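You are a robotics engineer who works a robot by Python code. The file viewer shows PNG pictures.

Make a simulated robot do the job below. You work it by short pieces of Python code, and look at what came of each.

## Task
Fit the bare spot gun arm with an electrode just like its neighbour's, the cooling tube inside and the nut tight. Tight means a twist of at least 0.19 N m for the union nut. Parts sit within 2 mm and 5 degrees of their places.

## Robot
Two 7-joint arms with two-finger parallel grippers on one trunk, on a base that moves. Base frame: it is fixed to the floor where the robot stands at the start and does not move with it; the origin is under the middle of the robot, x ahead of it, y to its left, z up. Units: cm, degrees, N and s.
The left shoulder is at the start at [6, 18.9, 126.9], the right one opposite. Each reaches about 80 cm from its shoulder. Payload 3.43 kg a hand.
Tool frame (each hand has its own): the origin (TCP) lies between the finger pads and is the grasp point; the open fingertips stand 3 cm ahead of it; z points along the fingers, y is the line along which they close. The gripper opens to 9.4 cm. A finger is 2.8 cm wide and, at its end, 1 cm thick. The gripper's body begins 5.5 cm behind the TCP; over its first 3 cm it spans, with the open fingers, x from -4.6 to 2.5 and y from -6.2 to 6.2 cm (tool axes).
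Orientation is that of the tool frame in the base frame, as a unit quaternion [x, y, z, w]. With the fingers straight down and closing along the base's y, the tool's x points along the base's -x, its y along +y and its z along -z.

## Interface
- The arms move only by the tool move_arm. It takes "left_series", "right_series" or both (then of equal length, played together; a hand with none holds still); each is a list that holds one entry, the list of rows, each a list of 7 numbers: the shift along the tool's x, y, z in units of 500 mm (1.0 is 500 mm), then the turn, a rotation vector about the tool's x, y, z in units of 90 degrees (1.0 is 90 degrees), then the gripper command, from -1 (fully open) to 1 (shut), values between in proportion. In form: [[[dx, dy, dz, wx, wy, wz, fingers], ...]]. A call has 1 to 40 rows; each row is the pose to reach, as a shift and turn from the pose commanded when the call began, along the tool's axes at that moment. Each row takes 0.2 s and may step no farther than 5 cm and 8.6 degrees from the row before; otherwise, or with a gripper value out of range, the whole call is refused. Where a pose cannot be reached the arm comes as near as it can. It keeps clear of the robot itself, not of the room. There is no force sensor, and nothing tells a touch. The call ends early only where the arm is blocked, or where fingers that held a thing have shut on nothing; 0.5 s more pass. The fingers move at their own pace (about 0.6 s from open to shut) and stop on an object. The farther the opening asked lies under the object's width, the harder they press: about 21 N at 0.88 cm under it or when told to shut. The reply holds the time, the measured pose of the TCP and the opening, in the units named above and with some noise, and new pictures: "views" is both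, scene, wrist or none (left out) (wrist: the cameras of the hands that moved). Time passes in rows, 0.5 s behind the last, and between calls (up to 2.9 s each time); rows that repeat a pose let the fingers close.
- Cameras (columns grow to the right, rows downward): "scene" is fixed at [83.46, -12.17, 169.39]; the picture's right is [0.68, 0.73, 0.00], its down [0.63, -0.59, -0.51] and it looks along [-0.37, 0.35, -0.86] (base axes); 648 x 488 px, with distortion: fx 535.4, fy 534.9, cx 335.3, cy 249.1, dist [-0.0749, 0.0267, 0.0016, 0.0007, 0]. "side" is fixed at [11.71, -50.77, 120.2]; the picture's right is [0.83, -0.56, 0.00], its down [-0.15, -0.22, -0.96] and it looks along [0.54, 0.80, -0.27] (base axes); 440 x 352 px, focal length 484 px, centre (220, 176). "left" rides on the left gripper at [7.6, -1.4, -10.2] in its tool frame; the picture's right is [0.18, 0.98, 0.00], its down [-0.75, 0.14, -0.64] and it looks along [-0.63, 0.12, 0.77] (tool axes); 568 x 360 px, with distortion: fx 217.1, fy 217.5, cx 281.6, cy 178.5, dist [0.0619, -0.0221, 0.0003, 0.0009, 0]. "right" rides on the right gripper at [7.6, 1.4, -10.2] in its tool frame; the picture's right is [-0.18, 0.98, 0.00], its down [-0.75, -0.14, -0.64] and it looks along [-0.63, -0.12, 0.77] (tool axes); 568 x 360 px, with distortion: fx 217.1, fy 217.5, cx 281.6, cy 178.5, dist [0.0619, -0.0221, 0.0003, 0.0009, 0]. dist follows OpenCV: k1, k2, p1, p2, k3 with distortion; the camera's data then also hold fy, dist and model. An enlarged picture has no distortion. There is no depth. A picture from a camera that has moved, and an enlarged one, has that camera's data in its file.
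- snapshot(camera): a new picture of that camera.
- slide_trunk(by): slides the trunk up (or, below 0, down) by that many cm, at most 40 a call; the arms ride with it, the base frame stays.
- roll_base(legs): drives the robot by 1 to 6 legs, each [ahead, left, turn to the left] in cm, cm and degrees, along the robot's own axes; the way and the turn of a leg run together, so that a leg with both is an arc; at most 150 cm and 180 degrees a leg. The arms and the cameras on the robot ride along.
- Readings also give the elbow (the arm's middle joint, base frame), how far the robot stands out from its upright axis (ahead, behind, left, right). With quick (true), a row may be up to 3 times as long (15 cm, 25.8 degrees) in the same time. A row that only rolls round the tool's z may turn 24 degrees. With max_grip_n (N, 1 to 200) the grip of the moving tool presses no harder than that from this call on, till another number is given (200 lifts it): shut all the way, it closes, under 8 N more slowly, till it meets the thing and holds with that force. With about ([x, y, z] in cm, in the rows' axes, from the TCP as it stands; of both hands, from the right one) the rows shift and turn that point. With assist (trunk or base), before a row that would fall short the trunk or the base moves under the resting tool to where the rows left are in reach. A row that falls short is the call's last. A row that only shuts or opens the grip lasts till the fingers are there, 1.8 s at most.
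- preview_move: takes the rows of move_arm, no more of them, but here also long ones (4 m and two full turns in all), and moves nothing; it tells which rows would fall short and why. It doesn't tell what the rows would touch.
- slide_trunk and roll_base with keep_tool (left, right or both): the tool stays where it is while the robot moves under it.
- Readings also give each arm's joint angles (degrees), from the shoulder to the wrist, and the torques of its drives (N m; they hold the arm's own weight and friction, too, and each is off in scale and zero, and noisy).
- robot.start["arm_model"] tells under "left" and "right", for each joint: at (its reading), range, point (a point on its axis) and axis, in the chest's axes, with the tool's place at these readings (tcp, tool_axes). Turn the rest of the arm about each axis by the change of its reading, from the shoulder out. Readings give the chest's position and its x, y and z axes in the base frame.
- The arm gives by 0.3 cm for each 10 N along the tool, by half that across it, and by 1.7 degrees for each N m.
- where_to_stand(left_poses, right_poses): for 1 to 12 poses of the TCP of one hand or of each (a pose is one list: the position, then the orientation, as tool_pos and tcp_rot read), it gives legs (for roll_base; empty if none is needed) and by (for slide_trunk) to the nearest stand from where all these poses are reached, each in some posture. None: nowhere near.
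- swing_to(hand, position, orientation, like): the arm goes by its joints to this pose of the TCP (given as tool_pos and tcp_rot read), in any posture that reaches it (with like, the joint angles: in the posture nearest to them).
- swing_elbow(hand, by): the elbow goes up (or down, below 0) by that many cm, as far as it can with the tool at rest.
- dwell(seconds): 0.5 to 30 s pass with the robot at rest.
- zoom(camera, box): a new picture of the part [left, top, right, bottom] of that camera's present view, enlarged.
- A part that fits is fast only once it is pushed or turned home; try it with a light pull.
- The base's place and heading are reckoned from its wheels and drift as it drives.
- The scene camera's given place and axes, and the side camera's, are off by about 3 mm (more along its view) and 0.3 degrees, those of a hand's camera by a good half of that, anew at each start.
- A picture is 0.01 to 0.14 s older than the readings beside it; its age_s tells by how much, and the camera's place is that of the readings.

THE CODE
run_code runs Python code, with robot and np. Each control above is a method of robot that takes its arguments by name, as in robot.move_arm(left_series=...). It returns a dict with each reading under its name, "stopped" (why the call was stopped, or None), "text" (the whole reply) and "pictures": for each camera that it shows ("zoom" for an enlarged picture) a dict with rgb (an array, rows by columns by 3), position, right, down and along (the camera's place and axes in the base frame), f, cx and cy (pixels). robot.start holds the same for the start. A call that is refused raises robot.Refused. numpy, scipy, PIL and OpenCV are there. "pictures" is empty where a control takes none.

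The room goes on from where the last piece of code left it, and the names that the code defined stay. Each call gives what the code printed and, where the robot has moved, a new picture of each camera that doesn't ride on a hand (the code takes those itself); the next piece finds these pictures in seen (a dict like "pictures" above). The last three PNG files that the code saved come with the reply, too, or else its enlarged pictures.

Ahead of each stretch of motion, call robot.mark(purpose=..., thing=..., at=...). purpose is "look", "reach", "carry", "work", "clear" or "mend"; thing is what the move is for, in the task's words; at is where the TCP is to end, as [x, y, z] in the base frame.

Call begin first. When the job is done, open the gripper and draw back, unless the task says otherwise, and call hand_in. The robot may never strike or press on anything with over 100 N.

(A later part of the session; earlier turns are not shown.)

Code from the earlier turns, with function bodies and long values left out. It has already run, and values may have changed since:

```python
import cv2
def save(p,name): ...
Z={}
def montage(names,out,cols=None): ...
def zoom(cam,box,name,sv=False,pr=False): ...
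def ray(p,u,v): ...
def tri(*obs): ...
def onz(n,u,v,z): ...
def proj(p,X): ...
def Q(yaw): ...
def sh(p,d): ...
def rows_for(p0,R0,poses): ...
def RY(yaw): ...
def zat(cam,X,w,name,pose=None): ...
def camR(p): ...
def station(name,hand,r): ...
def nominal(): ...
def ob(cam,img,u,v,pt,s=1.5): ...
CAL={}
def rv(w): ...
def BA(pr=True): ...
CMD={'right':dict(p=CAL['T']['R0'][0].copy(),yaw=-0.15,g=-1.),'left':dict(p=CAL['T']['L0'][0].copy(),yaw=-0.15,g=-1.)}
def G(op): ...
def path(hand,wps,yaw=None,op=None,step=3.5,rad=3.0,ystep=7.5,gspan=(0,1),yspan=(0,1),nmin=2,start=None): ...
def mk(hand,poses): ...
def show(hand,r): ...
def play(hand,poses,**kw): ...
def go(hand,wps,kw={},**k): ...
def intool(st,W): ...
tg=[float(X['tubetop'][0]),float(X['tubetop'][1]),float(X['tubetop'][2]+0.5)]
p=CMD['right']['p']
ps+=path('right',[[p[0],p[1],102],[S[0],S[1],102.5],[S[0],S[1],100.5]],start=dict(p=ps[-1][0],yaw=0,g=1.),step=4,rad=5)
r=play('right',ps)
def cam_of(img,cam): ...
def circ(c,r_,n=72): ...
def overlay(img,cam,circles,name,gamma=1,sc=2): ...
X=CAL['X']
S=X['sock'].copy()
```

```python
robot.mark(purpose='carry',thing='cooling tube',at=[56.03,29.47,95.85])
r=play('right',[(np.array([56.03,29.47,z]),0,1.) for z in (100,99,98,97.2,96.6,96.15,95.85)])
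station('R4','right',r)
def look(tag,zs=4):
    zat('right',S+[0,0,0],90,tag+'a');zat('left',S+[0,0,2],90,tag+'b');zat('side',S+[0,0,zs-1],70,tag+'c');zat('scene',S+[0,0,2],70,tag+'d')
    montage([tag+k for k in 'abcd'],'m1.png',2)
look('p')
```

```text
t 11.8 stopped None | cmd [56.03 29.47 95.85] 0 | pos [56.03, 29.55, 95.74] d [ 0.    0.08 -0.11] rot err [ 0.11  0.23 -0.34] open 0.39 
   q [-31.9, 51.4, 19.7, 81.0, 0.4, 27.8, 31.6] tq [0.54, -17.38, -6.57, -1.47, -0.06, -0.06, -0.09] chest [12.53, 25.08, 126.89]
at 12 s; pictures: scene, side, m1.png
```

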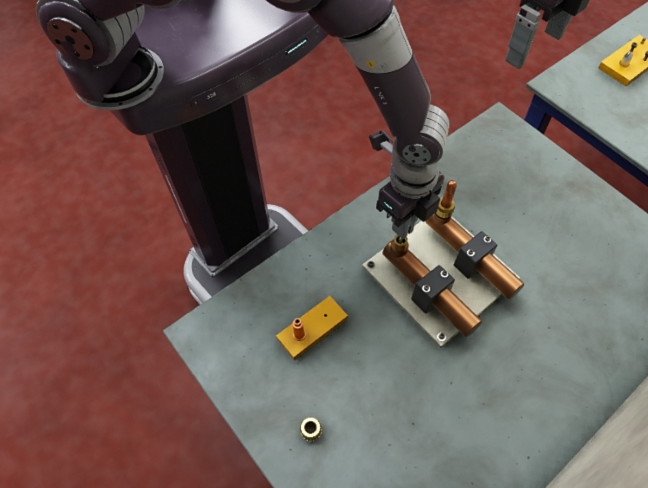

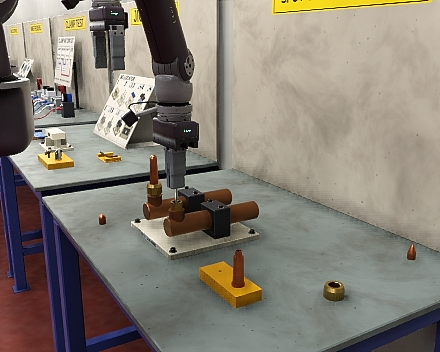

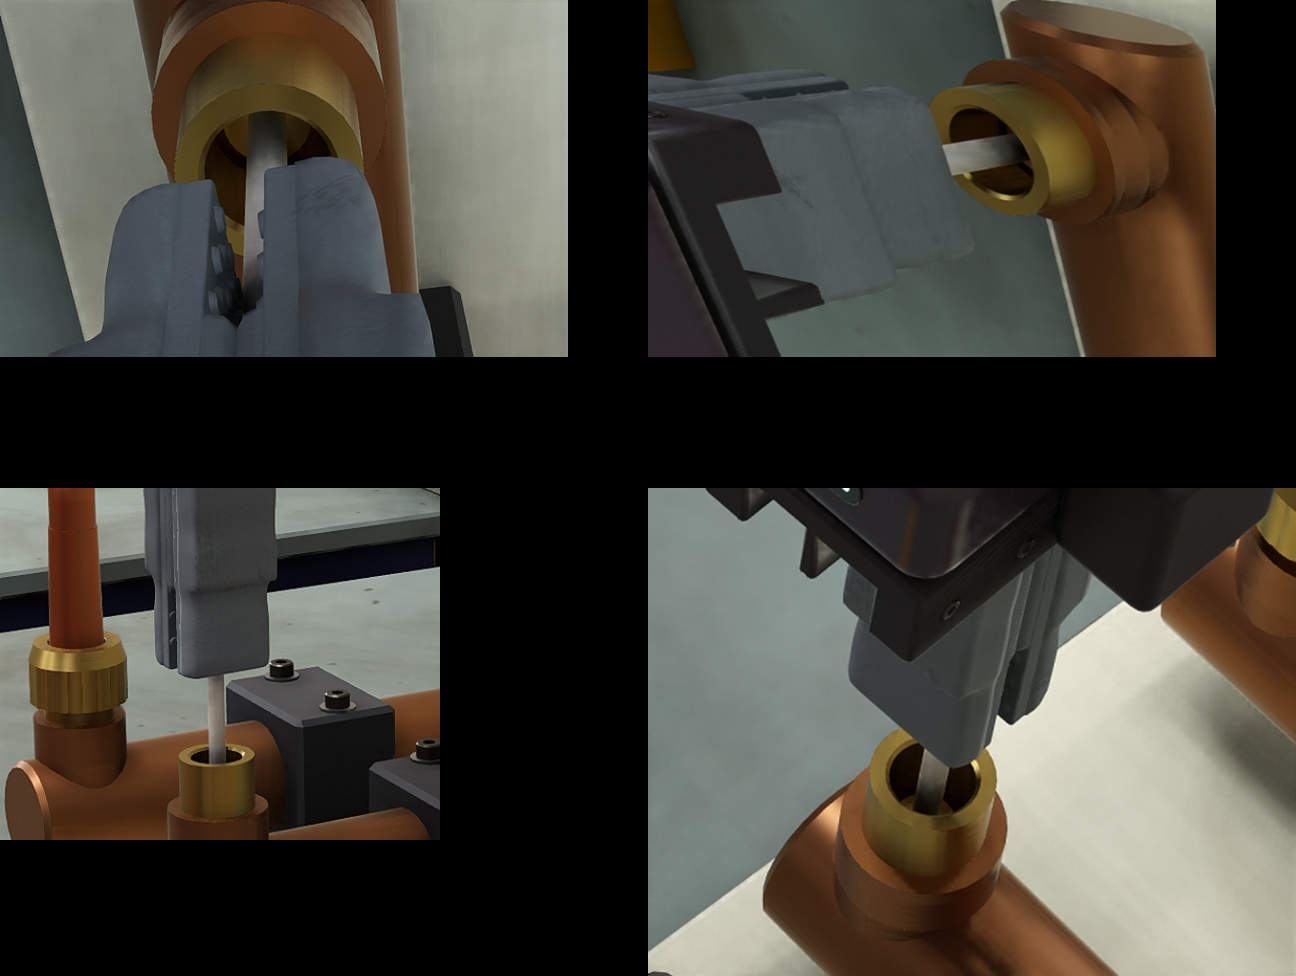

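```python
def track(a,b,box,sr=40):
    A=cv2.cvtColor(np.asarray(Z[a]['rgb']).astype(np.uint8),cv2.COLOR_RGB2GRAY).astype(np.float32);B=cv2.cvtColor(np.asarray(Z[b]['rgb']).astype(np.uint8),cv2.COLOR_RGB2GRAY).astype(np.float32)
    l,t,r_,b_=box;L=max(l-sr,0);T=max(t-sr,0)
    m=cv2.matchTemplate(B[T:b_+sr,L:r_+sr],A[t:b_,l:r_],cv2.TM_CCOEFF_NORMED);j,i=np.unravel_index(m.argmax(),m.shape)
    def sub(v,k): return 0 if k==0 or k==len(v)-1 else .5*(v[k-1]-v[k+1])/(v[k-1]-2*v[k]+v[k+1])
    return np.array([i+sub(m[j],i)+L-l,j+sub(m[:,i],j)+T-t,m.max()])
robot.mark(purpose='work',thing='cooling tube',at=[56.03,29.47,95.35])
r=play('right',[(np.array([56.03,29.47,z]),0,1.) for z in (95.6,95.35)])
look('q');print(track('pc','qc',(150,70,272,178)),track('pa','qa',(140,10,390,100)),track('pa','qa',(222,125,300,160),10))
```

```text
t 12.5 stopped None | cmd [56.03 29.47 95.35] 0 | pos [56.02, 29.56, 95.67] d [-0.01  0.09  0.32] rot err [ 0.11  0.23 -0.34] open 0.39 
   q [-31.9, 52.0, 19.5, 80.5, 0.5, 28.1, 31.5] tq [0.56, -12.65, -5.1, -0.87, -0.23, -0.33, -0.07] chest [12.49, 25.17, 127.04]
[-0.53  0.48  0.91] [3.95 8.98 0.98] [5.74 6.43 0.97]
at 12 s; pictures: scene, side, m1.png
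```

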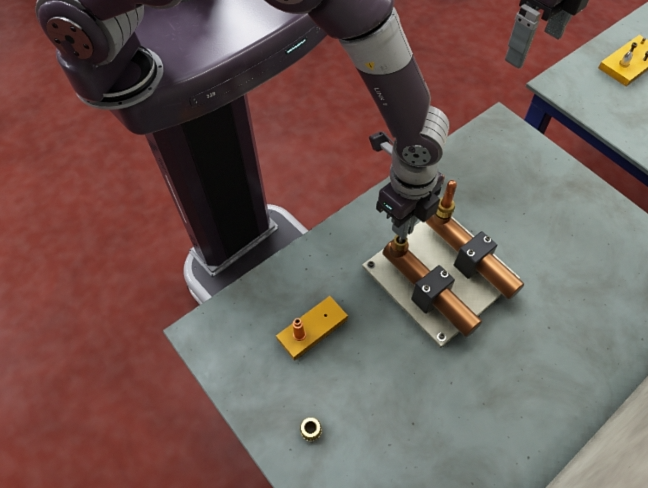

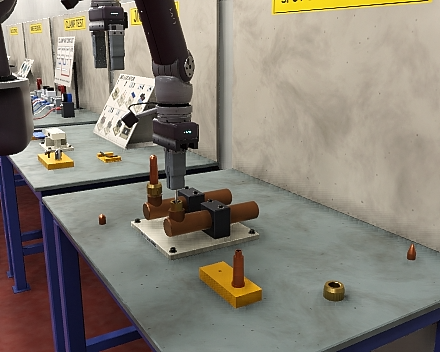

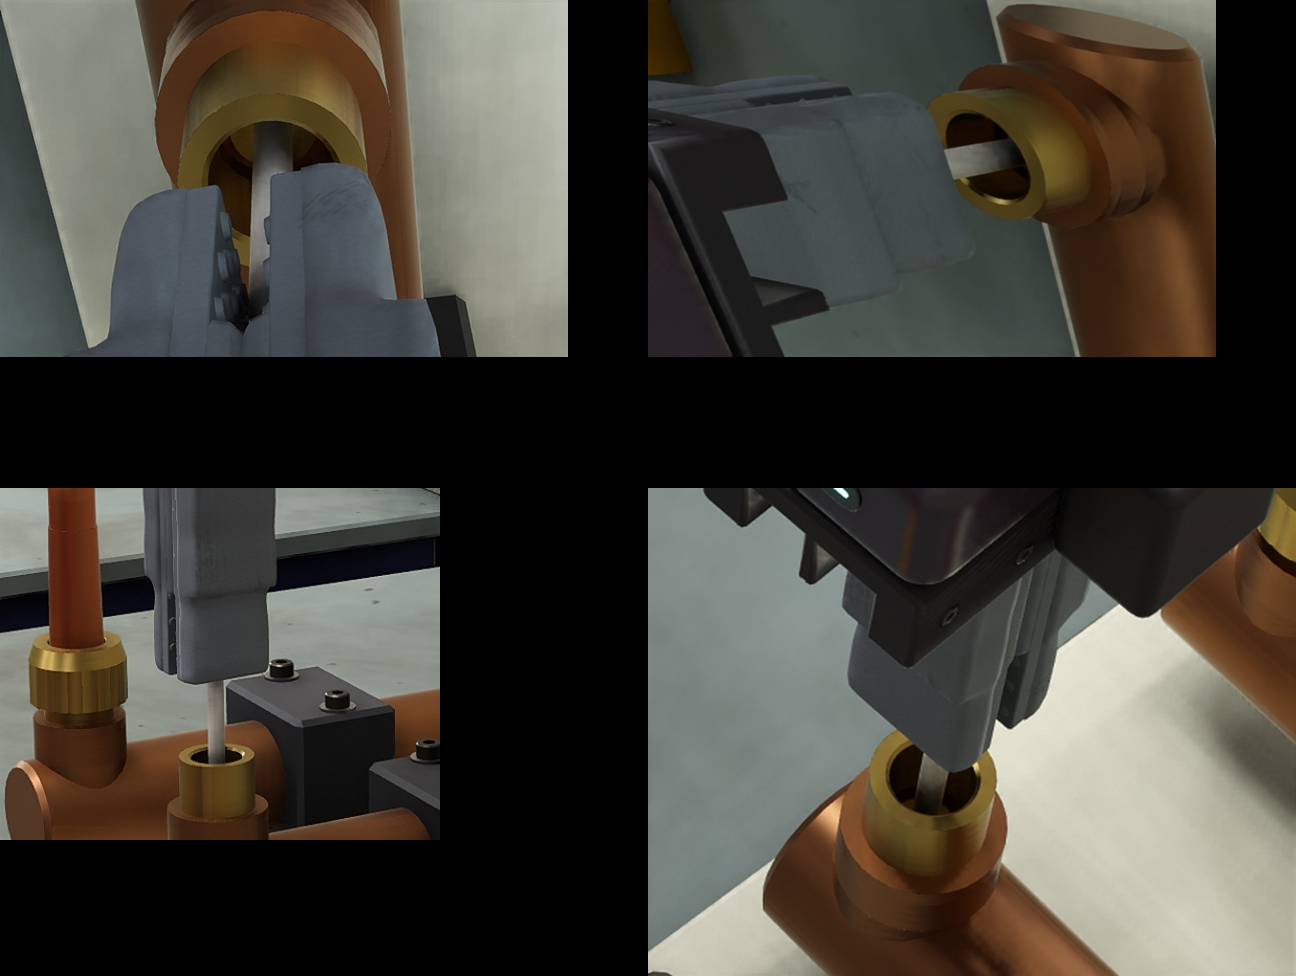

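```python
robot.mark(purpose='work',thing='cooling tube',at=[56.03,29.47,95.8])
r=play('right',[(np.array([56.03,29.47,z]),0,1.) for z in (95.6,95.8)])
look('r');print(track('pc','qc',(185,150,262,200)),track('pc','rc',(185,150,262,200)),track('pc','qc',(185,70,262,130)),track('pc','rc',(185,70,262,130)),track('pd','qd',(240,40,400,140)),track('pd','rd',(240,40,400,140)))
```

```text
t 13.0 stopped None | cmd [56.03 29.47 95.8 ] 0 | pos [56.03, 29.55, 95.67] d [ 0.    0.08 -0.13] rot err [ 0.11  0.34 -0.34] open 0.39 
   q [-31.8, 51.7, 19.6, 80.8, 0.7, 28.0, 31.3] tq [0.7, -16.95, -7.15, -1.84, -0.33, -0.23, -0.03] chest [12.51, 25.15, 126.99]
[-1.12  5.54  0.86] [-0.95  5.64  0.86] [-0.32  5.89  0.98] [-0.11  5.99  0.98] [-1.08  6.08  0.99] [-1.78  7.03  0.99]
at 13 s; pictures: scene, side, m1.png
```

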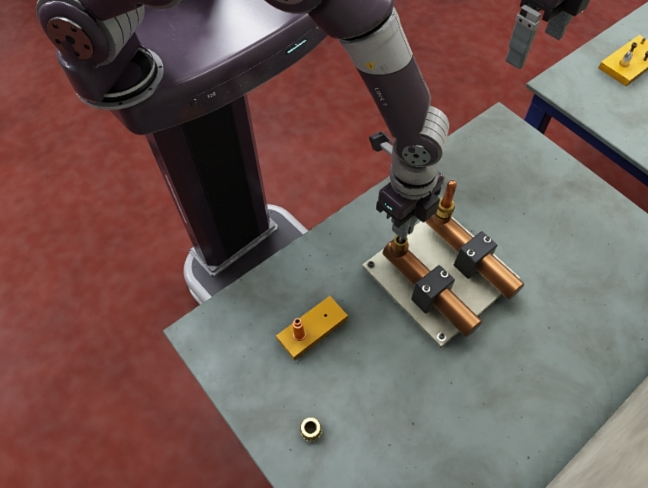

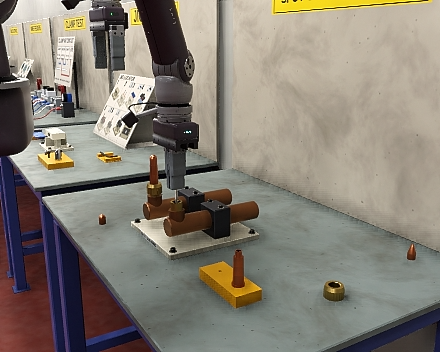

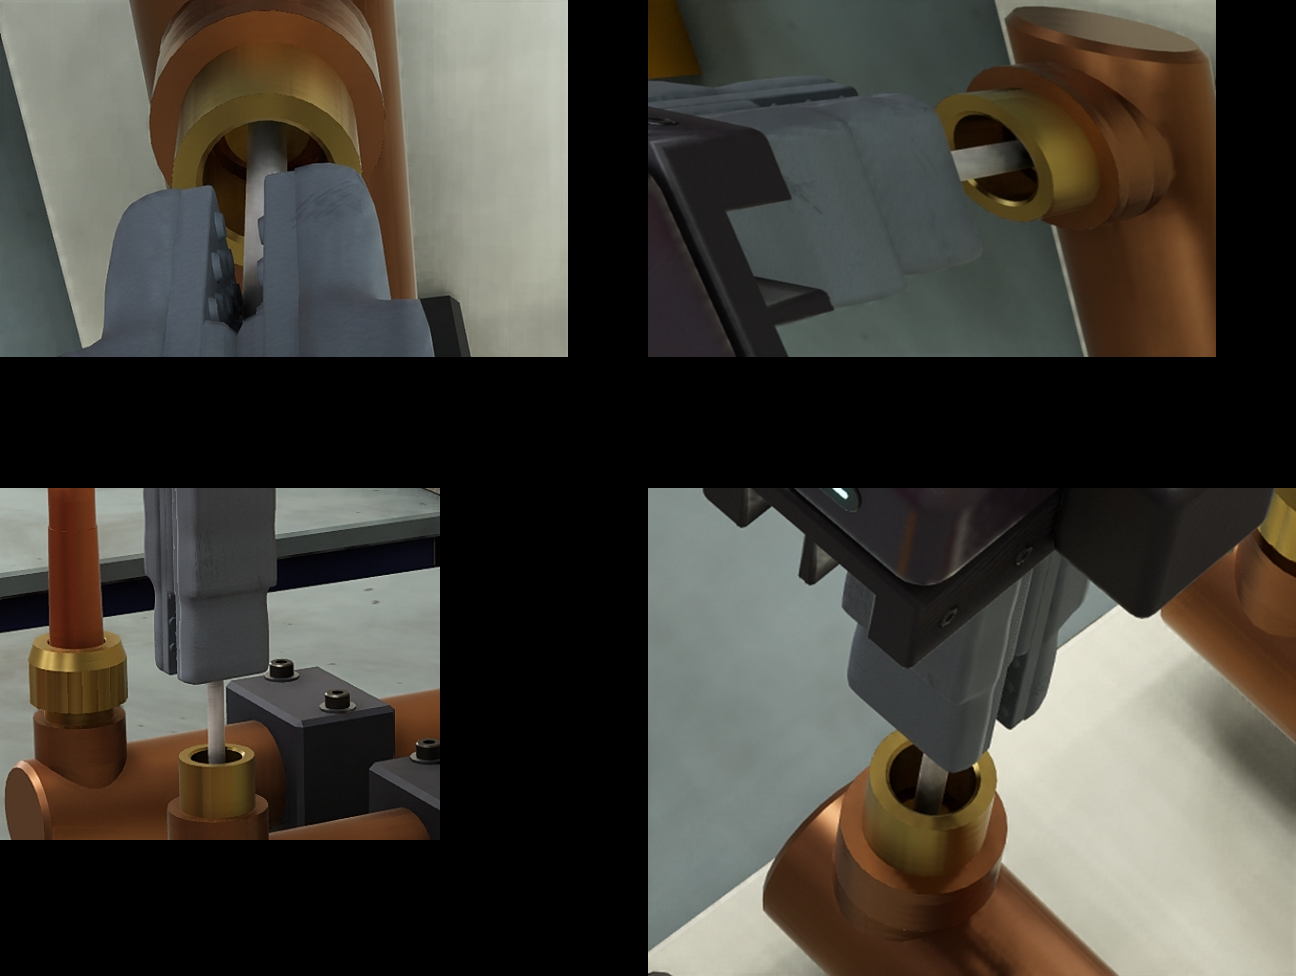

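```python
robot.mark(purpose='work',thing='cooling tube',at=[56.03,29.47,95.92])
r=play('right',[(np.array([56.03,29.47,z]),0,1.) for z in (95.92,)])
look('s');print(track('pc','sc',(185,70,262,130)),track('pd','sd',(240,40,400,140)))
```

```text
t 13.5 stopped None | cmd [56.03 29.47 95.92] 0 | pos [56.04, 29.55, 95.67] d [ 0.01  0.08 -0.25] rot err [ 0.11  0.34 -0.34] open 0.39 
   q [-31.8, 51.6, 19.7, 80.8, 0.6, 28.0, 31.3] tq [1.28, -19.93, -8.05, -1.97, -0.19, -0.04, -0.01] chest [12.55, 25.15, 126.99]
[0.   5.9  0.98] [-1.12  7.56  0.98]
at 14 s; pictures: scene, side, m1.png
```

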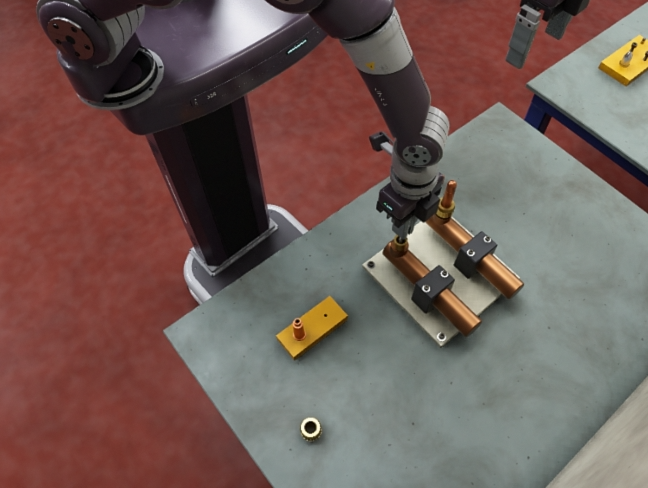

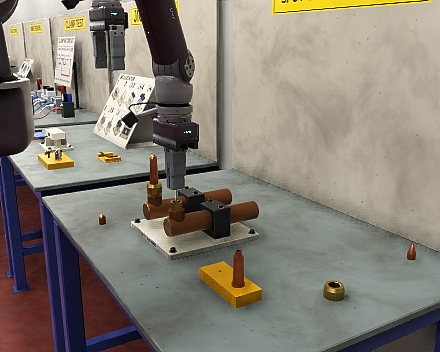

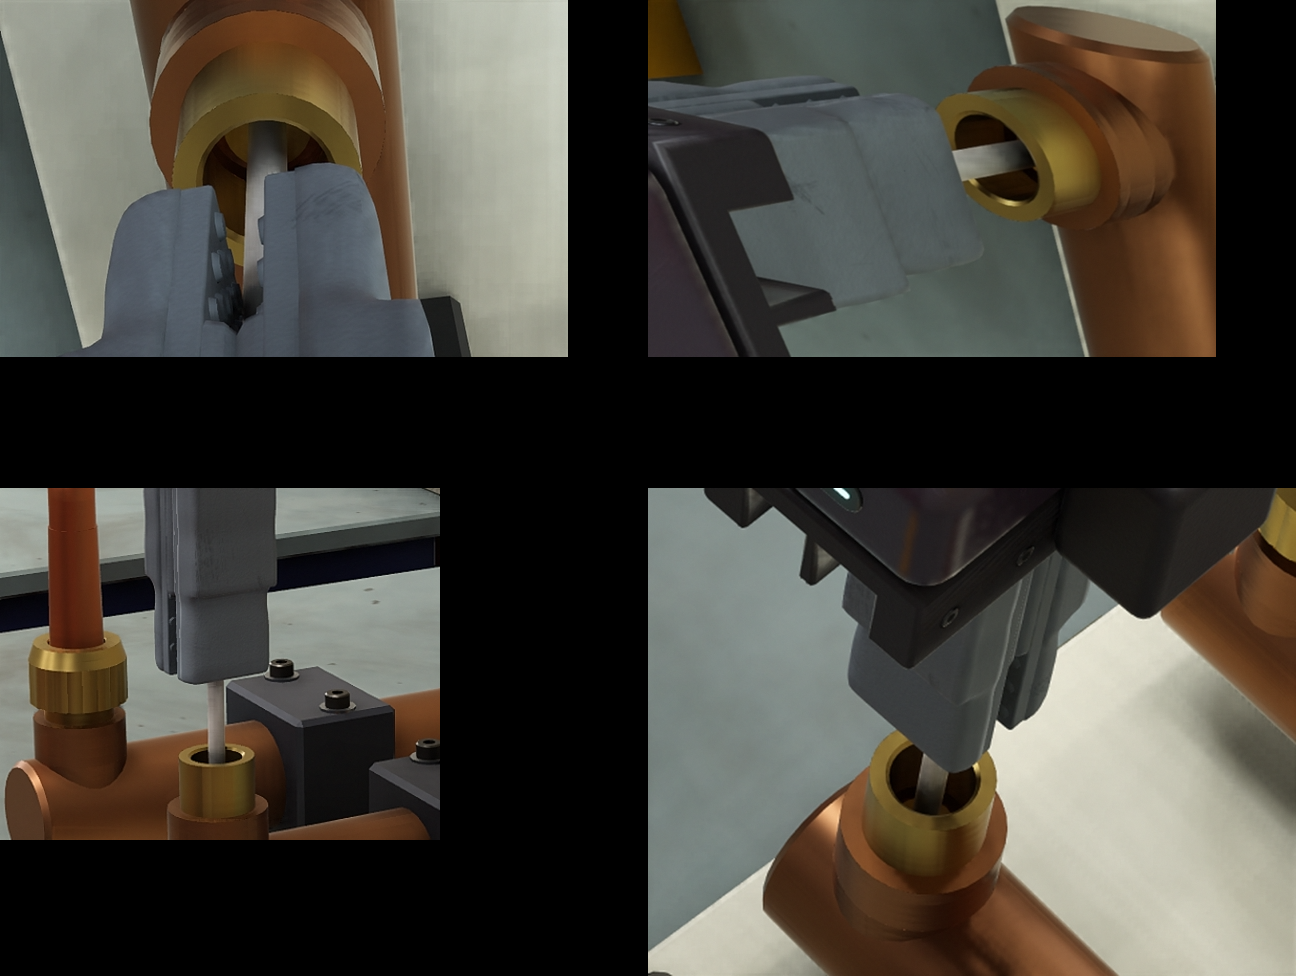

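```python
robot.mark(purpose='clear',thing='cooling tube',at=[56.03,29.47,95.8])
r=play('right',[(np.array([56.03,29.47,95.8]),0,G(2.0))])
tg=[54.74,6.86,87.3]
robot.mark(purpose='reach',thing='electrode shank',at=tg)
r=go('right',[[56.03,29.47,102],[tg[0],tg[1],97],tg],op=3.4,gspan=(0,.2),step=4,rad=3)
station('R5','right',r)
zat('right',X['shanktop']+[0,0,-3],120,'ta');zat('right',X['shanktop']+[0,2,-5],260,'tb');zat('side',X['shanktop']+[0,0,-3],70,'tc');zat('scene',X['shanktop']+[0,0,-4],60,'td');zat('side',S+[0,0,3],60,'te');zat('scene',S+[0,0,3],60,'tf')
montage(['ta','tb','tc','td','te','tf'],'m1.png',2)
```

```text
t 14.3 stopped None | cmd [56.03 29.47 95.8 ] 0 | pos [56.07, 29.57, 95.69] d [ 0.04  0.1  -0.11] rot err [-0.34  0.11 -0.34] open 1.99 
   q [-32.1, 51.7, 19.6, 80.7, -0.5, 28.1, 32.6] tq [-0.41, -17.66, -6.68, -1.28, -0.11, -0.08, -0.06] chest [12.6, 25.11, 126.9]
t 17.1 stopped None | cmd [54.74  6.86 87.3 ] 0.0 | pos [54.82, 6.78, 87.35] d [ 0.08 -0.08  0.05] rot err [-0.11  0.11 -0.23] open 3.39 
   q [-1.4, 53.9, 31.0, 86.8, -0.3, 8.3, 1.7] tq [0.24, -15.78, -5.42, -0.44, -0.03, -0.06, -0.11] chest [12.5, 25.1, 126.99]
at 17 s; pictures: scene, side, m1.png
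```

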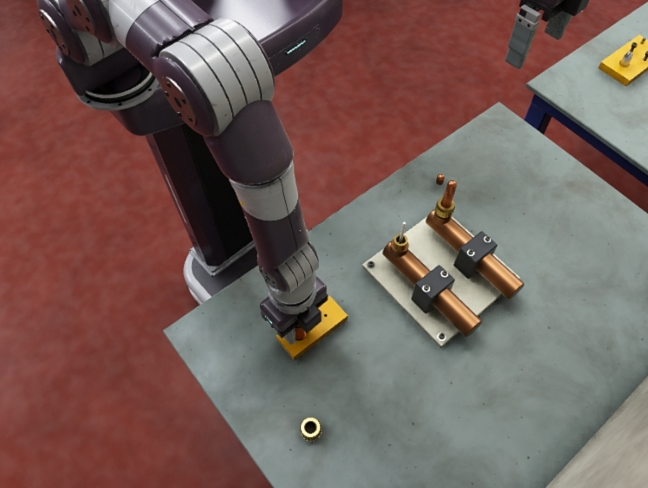

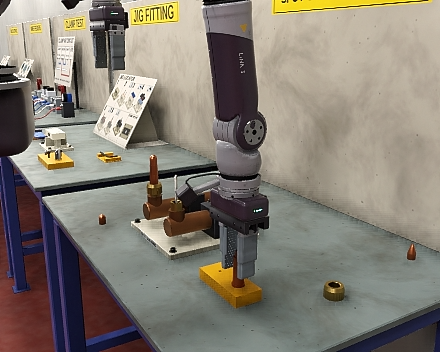

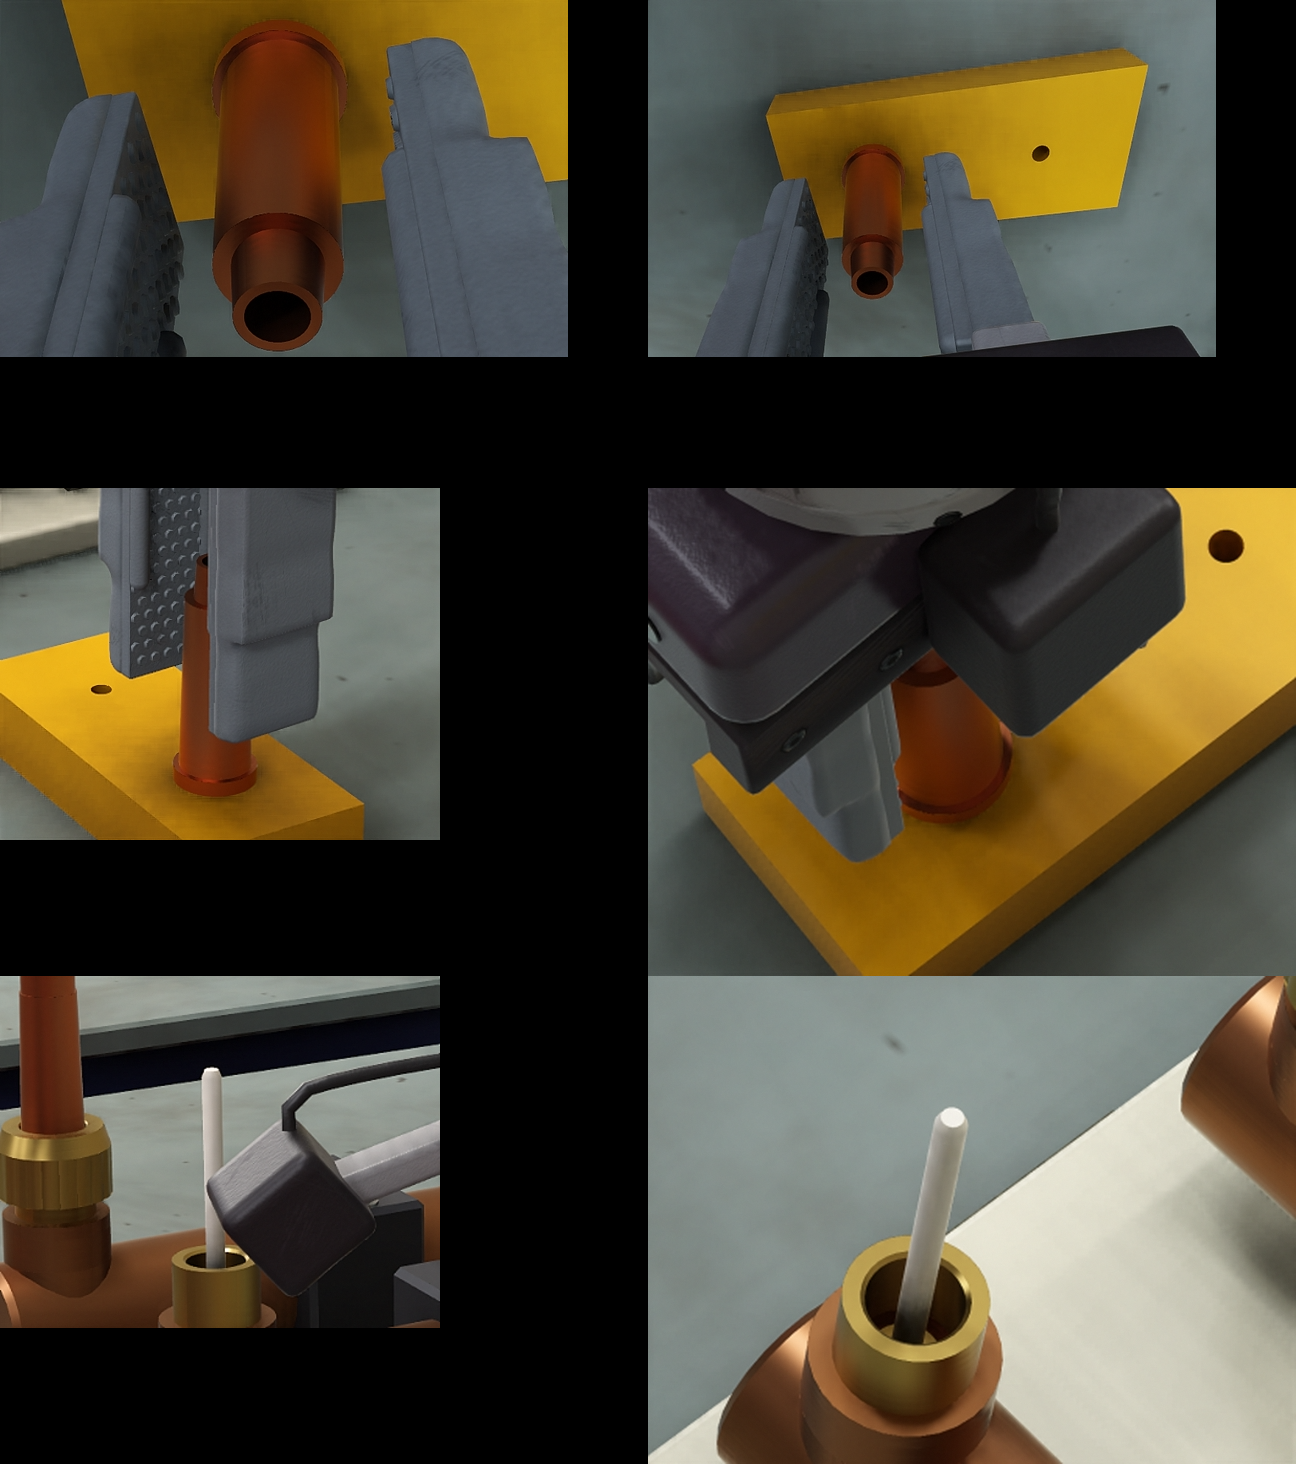

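```python
ob('R5','ta',277.5,316,'shanktop');ob('R5','tb',118,115,'H2');ob('R5','tb',500,65,'H3');ob('R5','tb',470,207,'H4')
ob('R5','ta',135,92,('R5',1,-1),2);ob('R5','ta',387,46,('R5',1,1),2)
ob('R5','tb',392.5,153.5,'hole',1);ob('side','tc',101,201.5,'hole',1);ob('scene','td',578,58,'hole',1)
ob('scene','td',256,338,('R5',-1,-1),2.5);ob('scene','td',494,161,('R5',-1,1),3);ob('side','tc',131,191,('R5',1,1),2);ob('side','tc',209,245,('R5',1,-1),2)
ob('side','te',211,94,'tubetop2',1);ob('scene','tf',304,142,'tubetop2',1)
BA(False);X=CAL['X'];S=X['sock'].copy();e=intool('R5',X['shanktop']);print(e,X['tubetop2'],S,CAL['T']['R5'][0])
assert np.abs(e[:2]).max()<.25
p=CMD['right']['p']+[-e[0],e[1],0]
robot.mark(purpose='reach',thing='electrode shank',at=p.tolist())
r=play('right',[(p,0,G(2.6)),(p,0,1.)])
station('R6','right',r)
zat('right',X['shanktop']+[0,0,-3],130,'ua');zat('side',X['shanktop']+[0,0,-3],70,'uc')
montage(['ua','uc'],'m1.png',2)
```

```text
[-0.08 -0.02 -0.64] [56.11 29.57 95.2 ] [56.14 29.58 89.87] [54.69  6.82 87.41]
t 18.1 stopped None | cmd [54.82  6.84 87.3 ] 0 | pos [54.83, 6.93, 87.23] d [ 0.01  0.09 -0.07] rot err [-0.11  0.23 -0.23] open 1.72 
   q [-1.4, 54.3, 30.8, 86.4, -0.5, 8.7, 1.9] tq [0.15, -16.13, -5.97, -0.29, -0.08, -0.05, -0.07] chest [12.51, 25.1, 126.99]
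at 18 s; pictures: scene, side, m1.png
```

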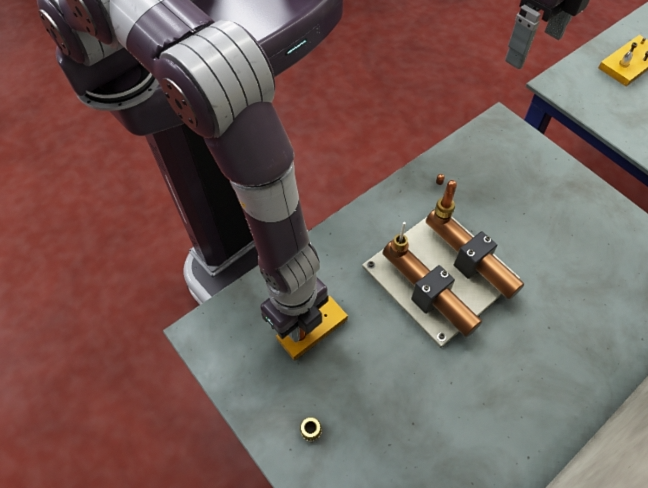

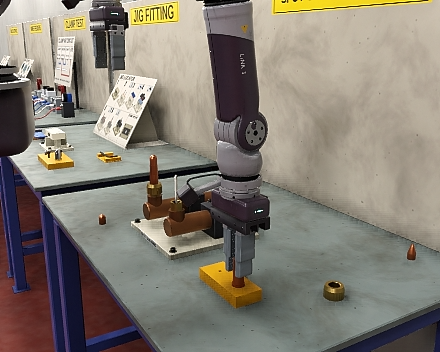

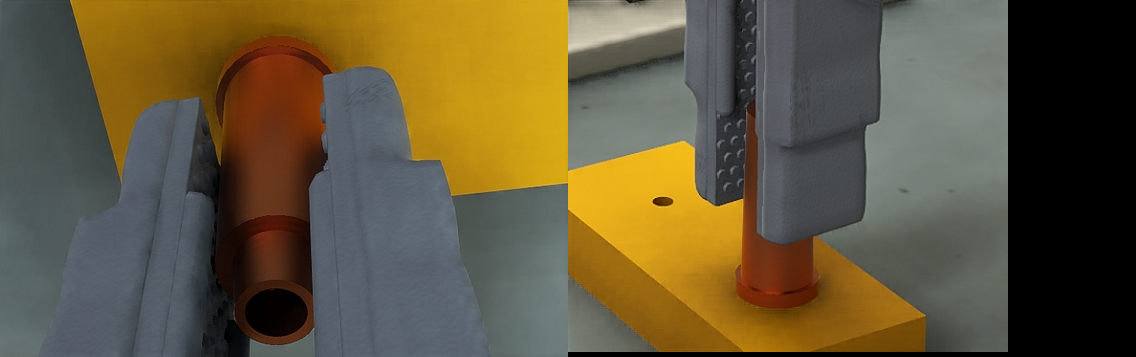

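```python
p=CMD['right']['p'];A=np.array([56.10,29.49])
robot.mark(purpose='carry',thing='electrode shank',at=[56.1,29.5,95.2])
ps=[(p+[0,0,d],0,1.) for d in(0.4,1.2,2.3)]
ps+=path('right',[[p[0],p[1],103.5],[A[0],A[1],105],[A[0],A[1],102.8]],start=dict(p=ps[-1][0],yaw=0,g=1.),step=4,rad=7)
r=play('right',ps)
station('R7','right',r)
T2=X['tubetop2']
zat('right',T2+[0,0,4],140,'va');zat('left',T2+[0,0,1],90,'vb');zat('side',T2+[0,0,1],50,'vc');zat('scene',T2+[0,0,1],50,'vd')
montage(['va','vb','vc','vd'],'m1.png',2)
```

```text
t 21.4 stopped None | cmd [ 56.1   29.49 102.8 ] 0.0 | pos [56.19, 29.53, 102.64] d [ 0.09  0.04 -0.16] rot err [-0.23  0.23 -0.23] open 1.72 
   q [-32.0, 41.6, 19.4, 84.0, -0.1, 35.3, 32.0] tq [-0.46, -17.79, -7.45, -1.97, 0.03, -0.05, -0.08] chest [12.64, 25.14, 126.88]
at 21 s; pictures: scene, side, m1.png
```

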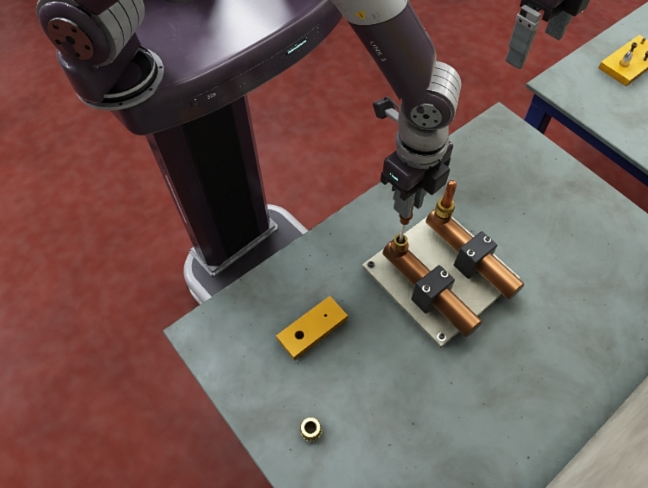

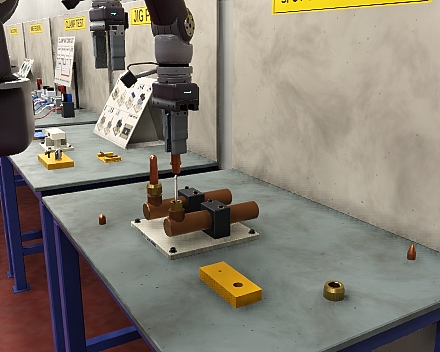

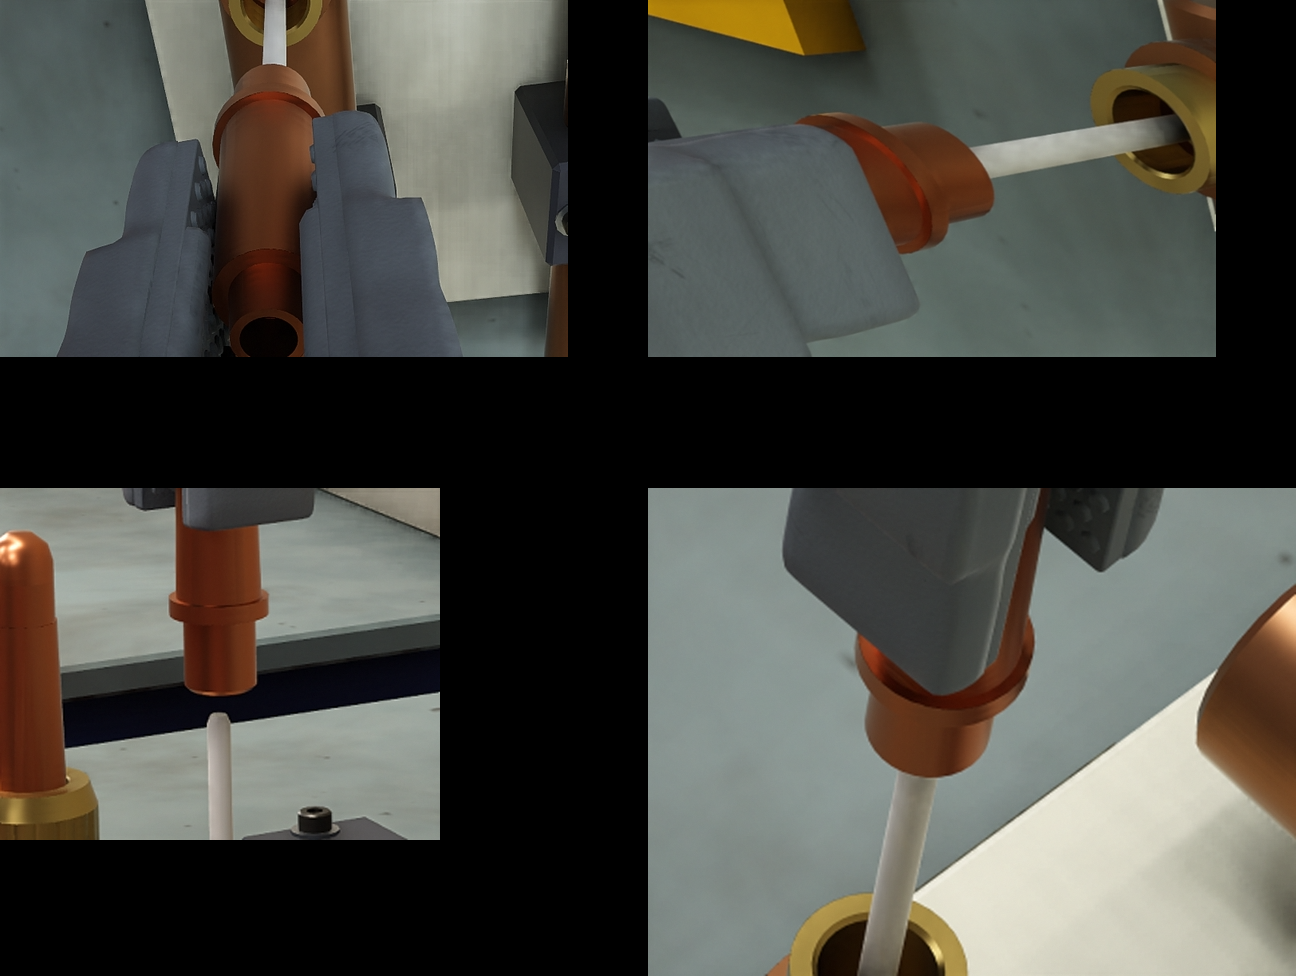

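```python
def axis_xy(*obs):
    # each: img, cam, (uL,vL),(uR,vR) silhouette points of a vertical cylinder
    A=[];b=[]
    for img,cam,l,r_ in obs:
        p=cam_of(img,cam);o,d1=ray(p,*l);_,d2=ray(p,*r_);d1=d1[:2]/np.linalg.norm(d1[:2]);d2=d2[:2]/np.linalg.norm(d2[:2]);d=d1+d2;d/=np.linalg.norm(d);n=np.array([-d[1],d[0]]);A.append(n);b.append(n@o[:2])
    return np.linalg.lstsq(np.array(A),np.array(b),rcond=None)[0]
print('spigot',axis_xy(('vc','side',(184.5,190),(257,190)),('vd','scene',(217.5,232),(340.5,255))))
print('flange',axis_xy(('vc','side',(169,118),(269,118)),('vd','scene',(208,163),(385,182))))
print('tube',axis_xy(('vc','side',(207.5,250),(231.3,250)),('vd','scene',(246,300),(286,300))))
c=lambda z:[S[0],S[1],z]
cs=[(c(97.75),1.1),(c(97.4),1.1),(c(95.85),.8),(S,1.2)]
overlay('vc','side',cs,'o0');overlay('vd','scene',cs,'o1');montage(['o0','o1'],'m1.png',1)
```

```text
spigot [56.16 29.51]
flange [56.18 29.54]
tube [56.12 29.55]
at 21 s; pictures: m1.png
```

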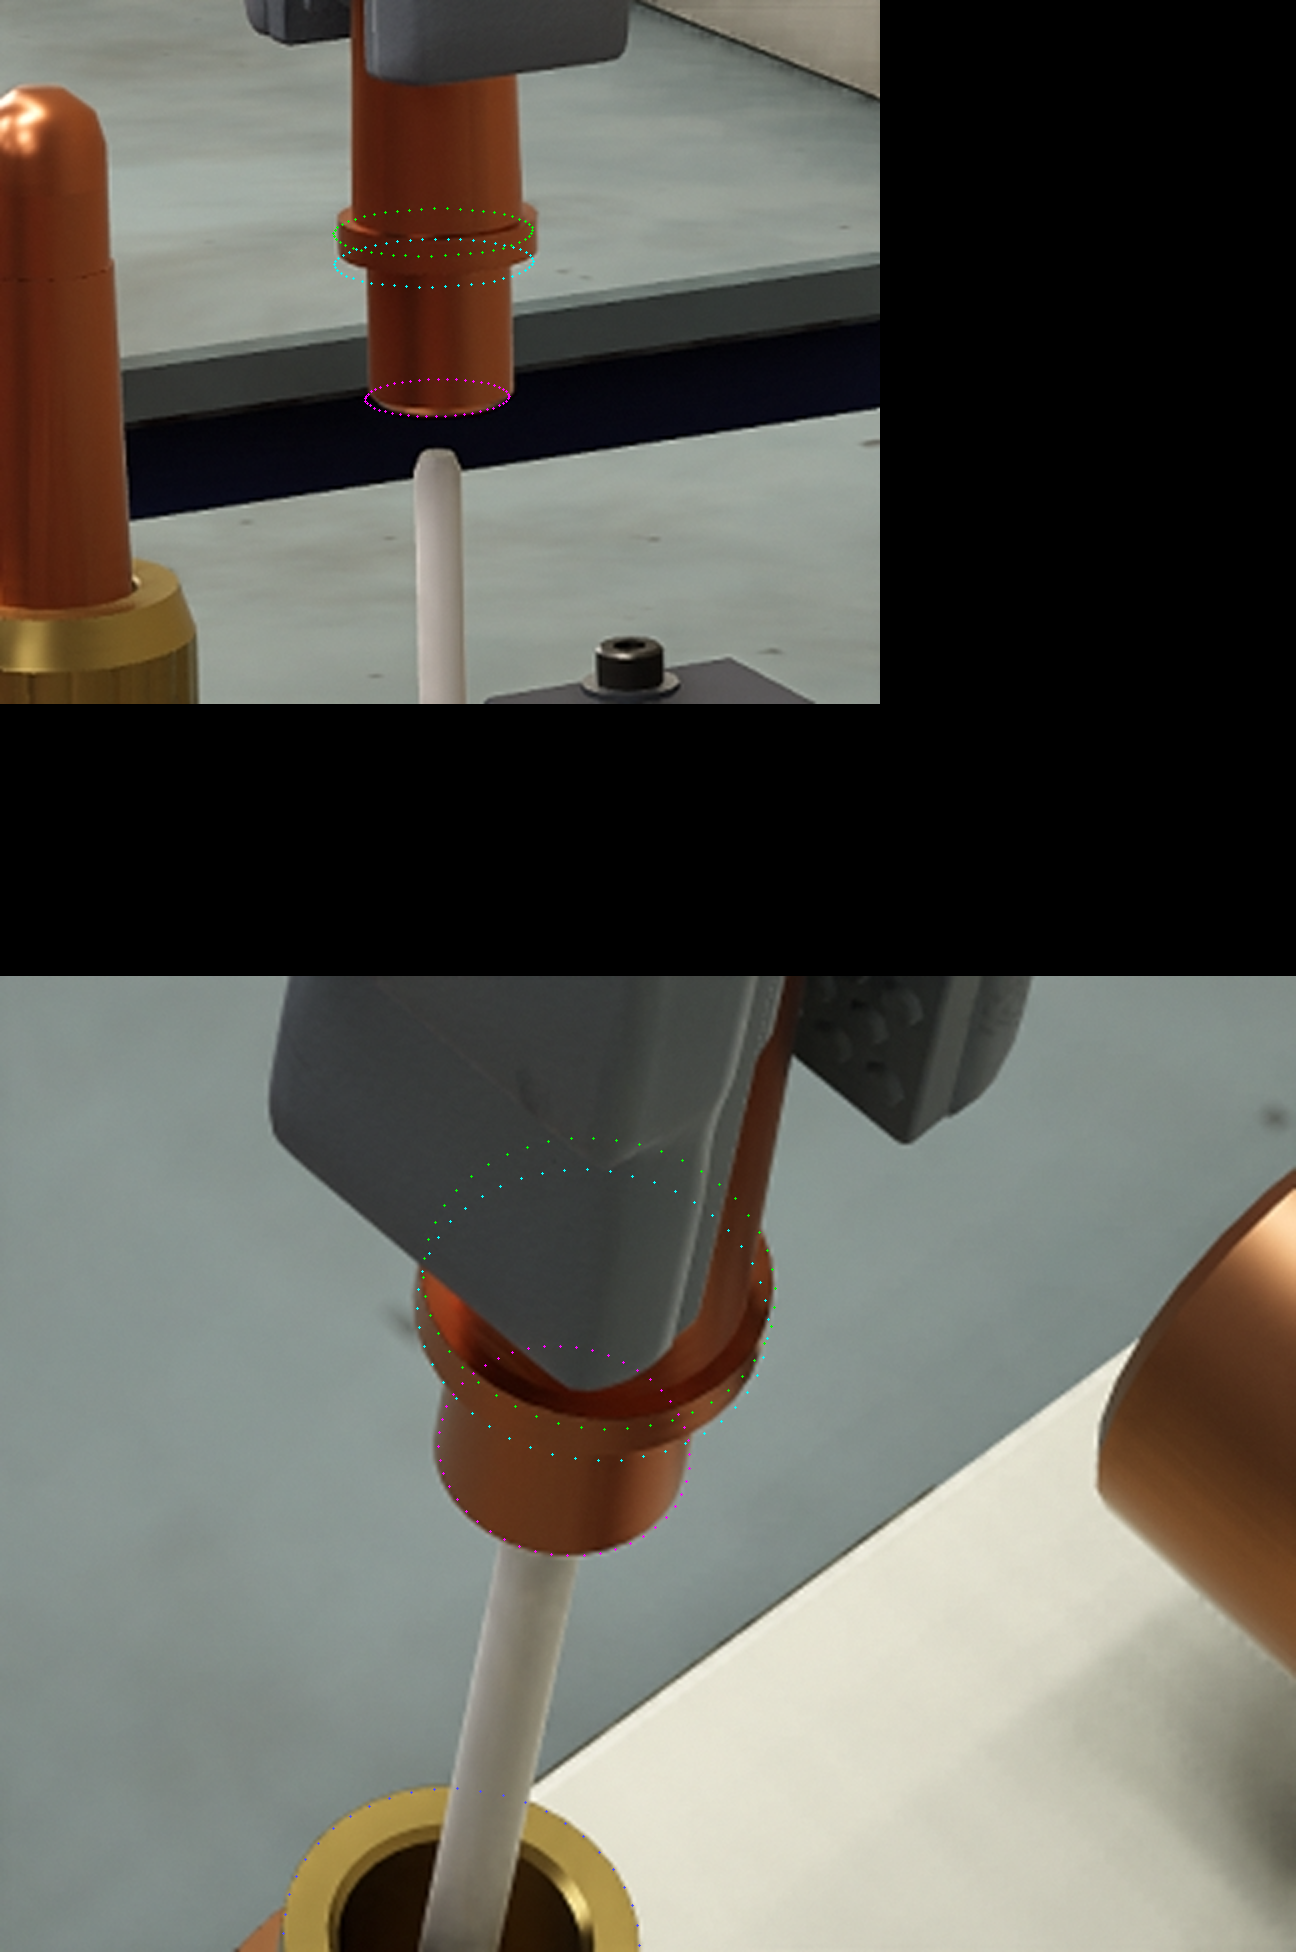

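```python
A=np.array([56.08,29.53])
robot.mark(purpose='carry',thing='electrode shank',at=[56.08,29.53,95.1])
r=play('right',[(np.array([*A,z]),0,1.) for z in (102.5,102,101.2,100,98.6,97.5,96.9,96.4,95.9,95.45,95.1)])
def look(tag,h='right',zs=3):
    zat(h,S+[0,0,2],140,tag+'a');zat('left' if h=='right' else 'right',S+[0,0,2],90,tag+'b');zoom('side',[145,175,205,223],tag+'c');zoom('scene',[370,212,434,260],tag+'d')
    montage([tag+k for k in 'abcd'],'m1.png',2)
look('w')
```

```text
t 23.9 stopped None | cmd [56.08 29.53 95.1 ] 0 | pos [56.29, 29.47, 95.25] d [ 0.21 -0.06  0.15] rot err [-0.11  0.23 -0.23] open 1.72 
   q [-32.0, 51.6, 21.8, 78.4, -0.1, 28.3, 32.0] tq [-0.07, -15.76, -6.49, -1.72, 0.06, -0.1, -0.18] chest [12.59, 25.15, 126.89]
at 24 s; pictures: scene, side, m1.png
```

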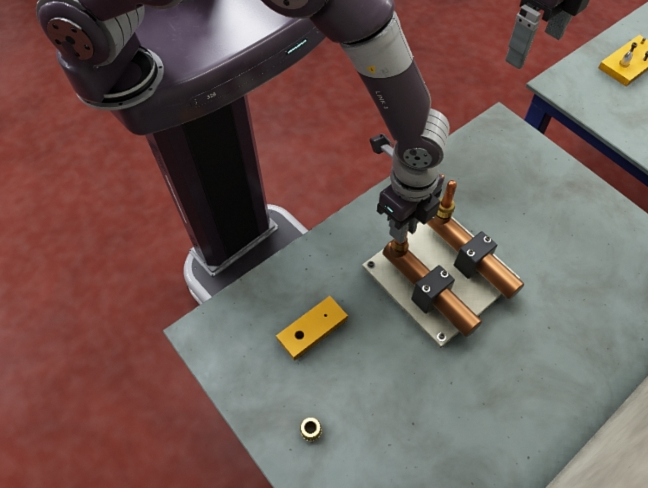

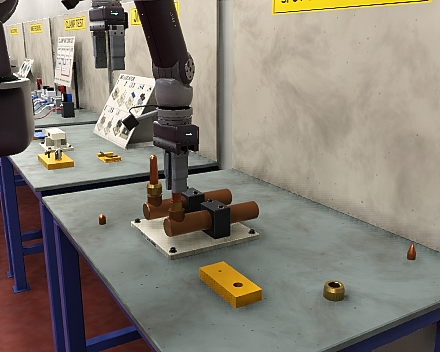

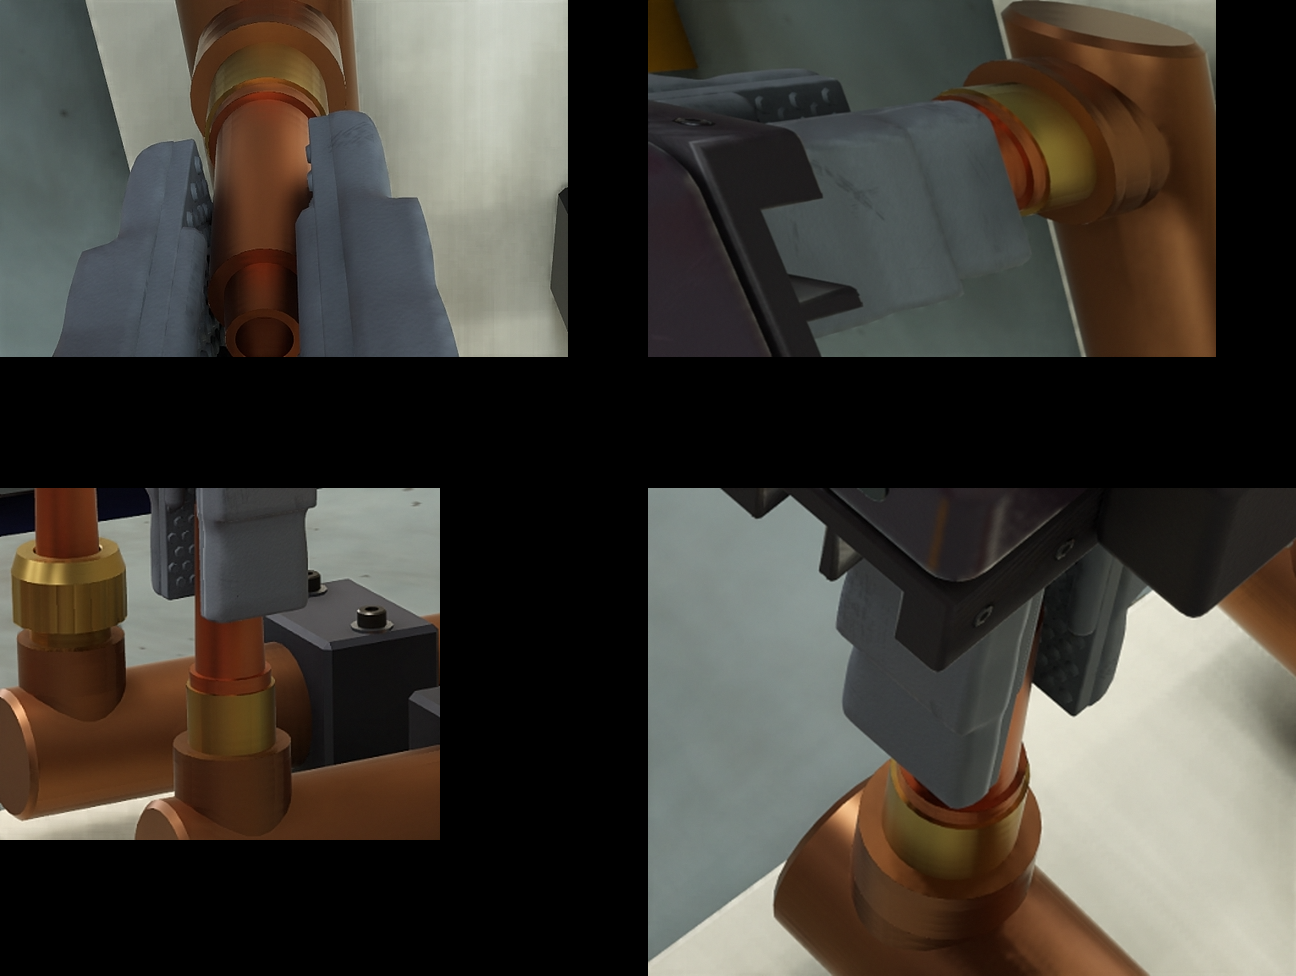

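```python
robot.mark(purpose='work',thing='electrode shank',at=[56.08,29.53,95.2])
r=play('right',[(np.array([*A,z]),0,1.) for z in (94.9,94.75)])
look('x')
r=play('right',[(np.array([*A,z]),0,1.) for z in (95.15,95.42)])
look('y')
print(track('wc','xc',(205,10,312,128),9),track('wc','yc',(205,10,312,128),9))
montage(['wc','xc','yc'],'m1.png')
```

```text
t 24.6 stopped None | cmd [56.08 29.53 94.75] 0 | pos [56.27, 29.48, 95.25] d [ 0.19 -0.05  0.5 ] rot err [-0.11 -0.11 -0.34] open 1.72 
   q [-32.1, 51.7, 21.8, 78.3, -0.3, 28.1, 32.4] tq [-1.43, -11.69, -4.31, -0.36, 0.08, -0.1, -0.08] chest [12.37, 25.08, 126.88]
t 25.3 stopped None | cmd [56.08 29.53 95.42] 0 | pos [56.19, 29.59, 95.35] d [ 0.11  0.06 -0.07] rot err [-0.11  0.   -0.23] open 1.72 
   q [-32.2, 51.1, 22.0, 78.8, -0.3, 28.1, 32.4] tq [-0.58, -18.33, -6.73, -1.42, 0.06, 0.16, -0.15] chest [12.55, 25.15, 126.74]
[-0.33  0.    0.98] [-2.88 -4.85  0.94]
at 25 s; pictures: scene, side, m1.png
```

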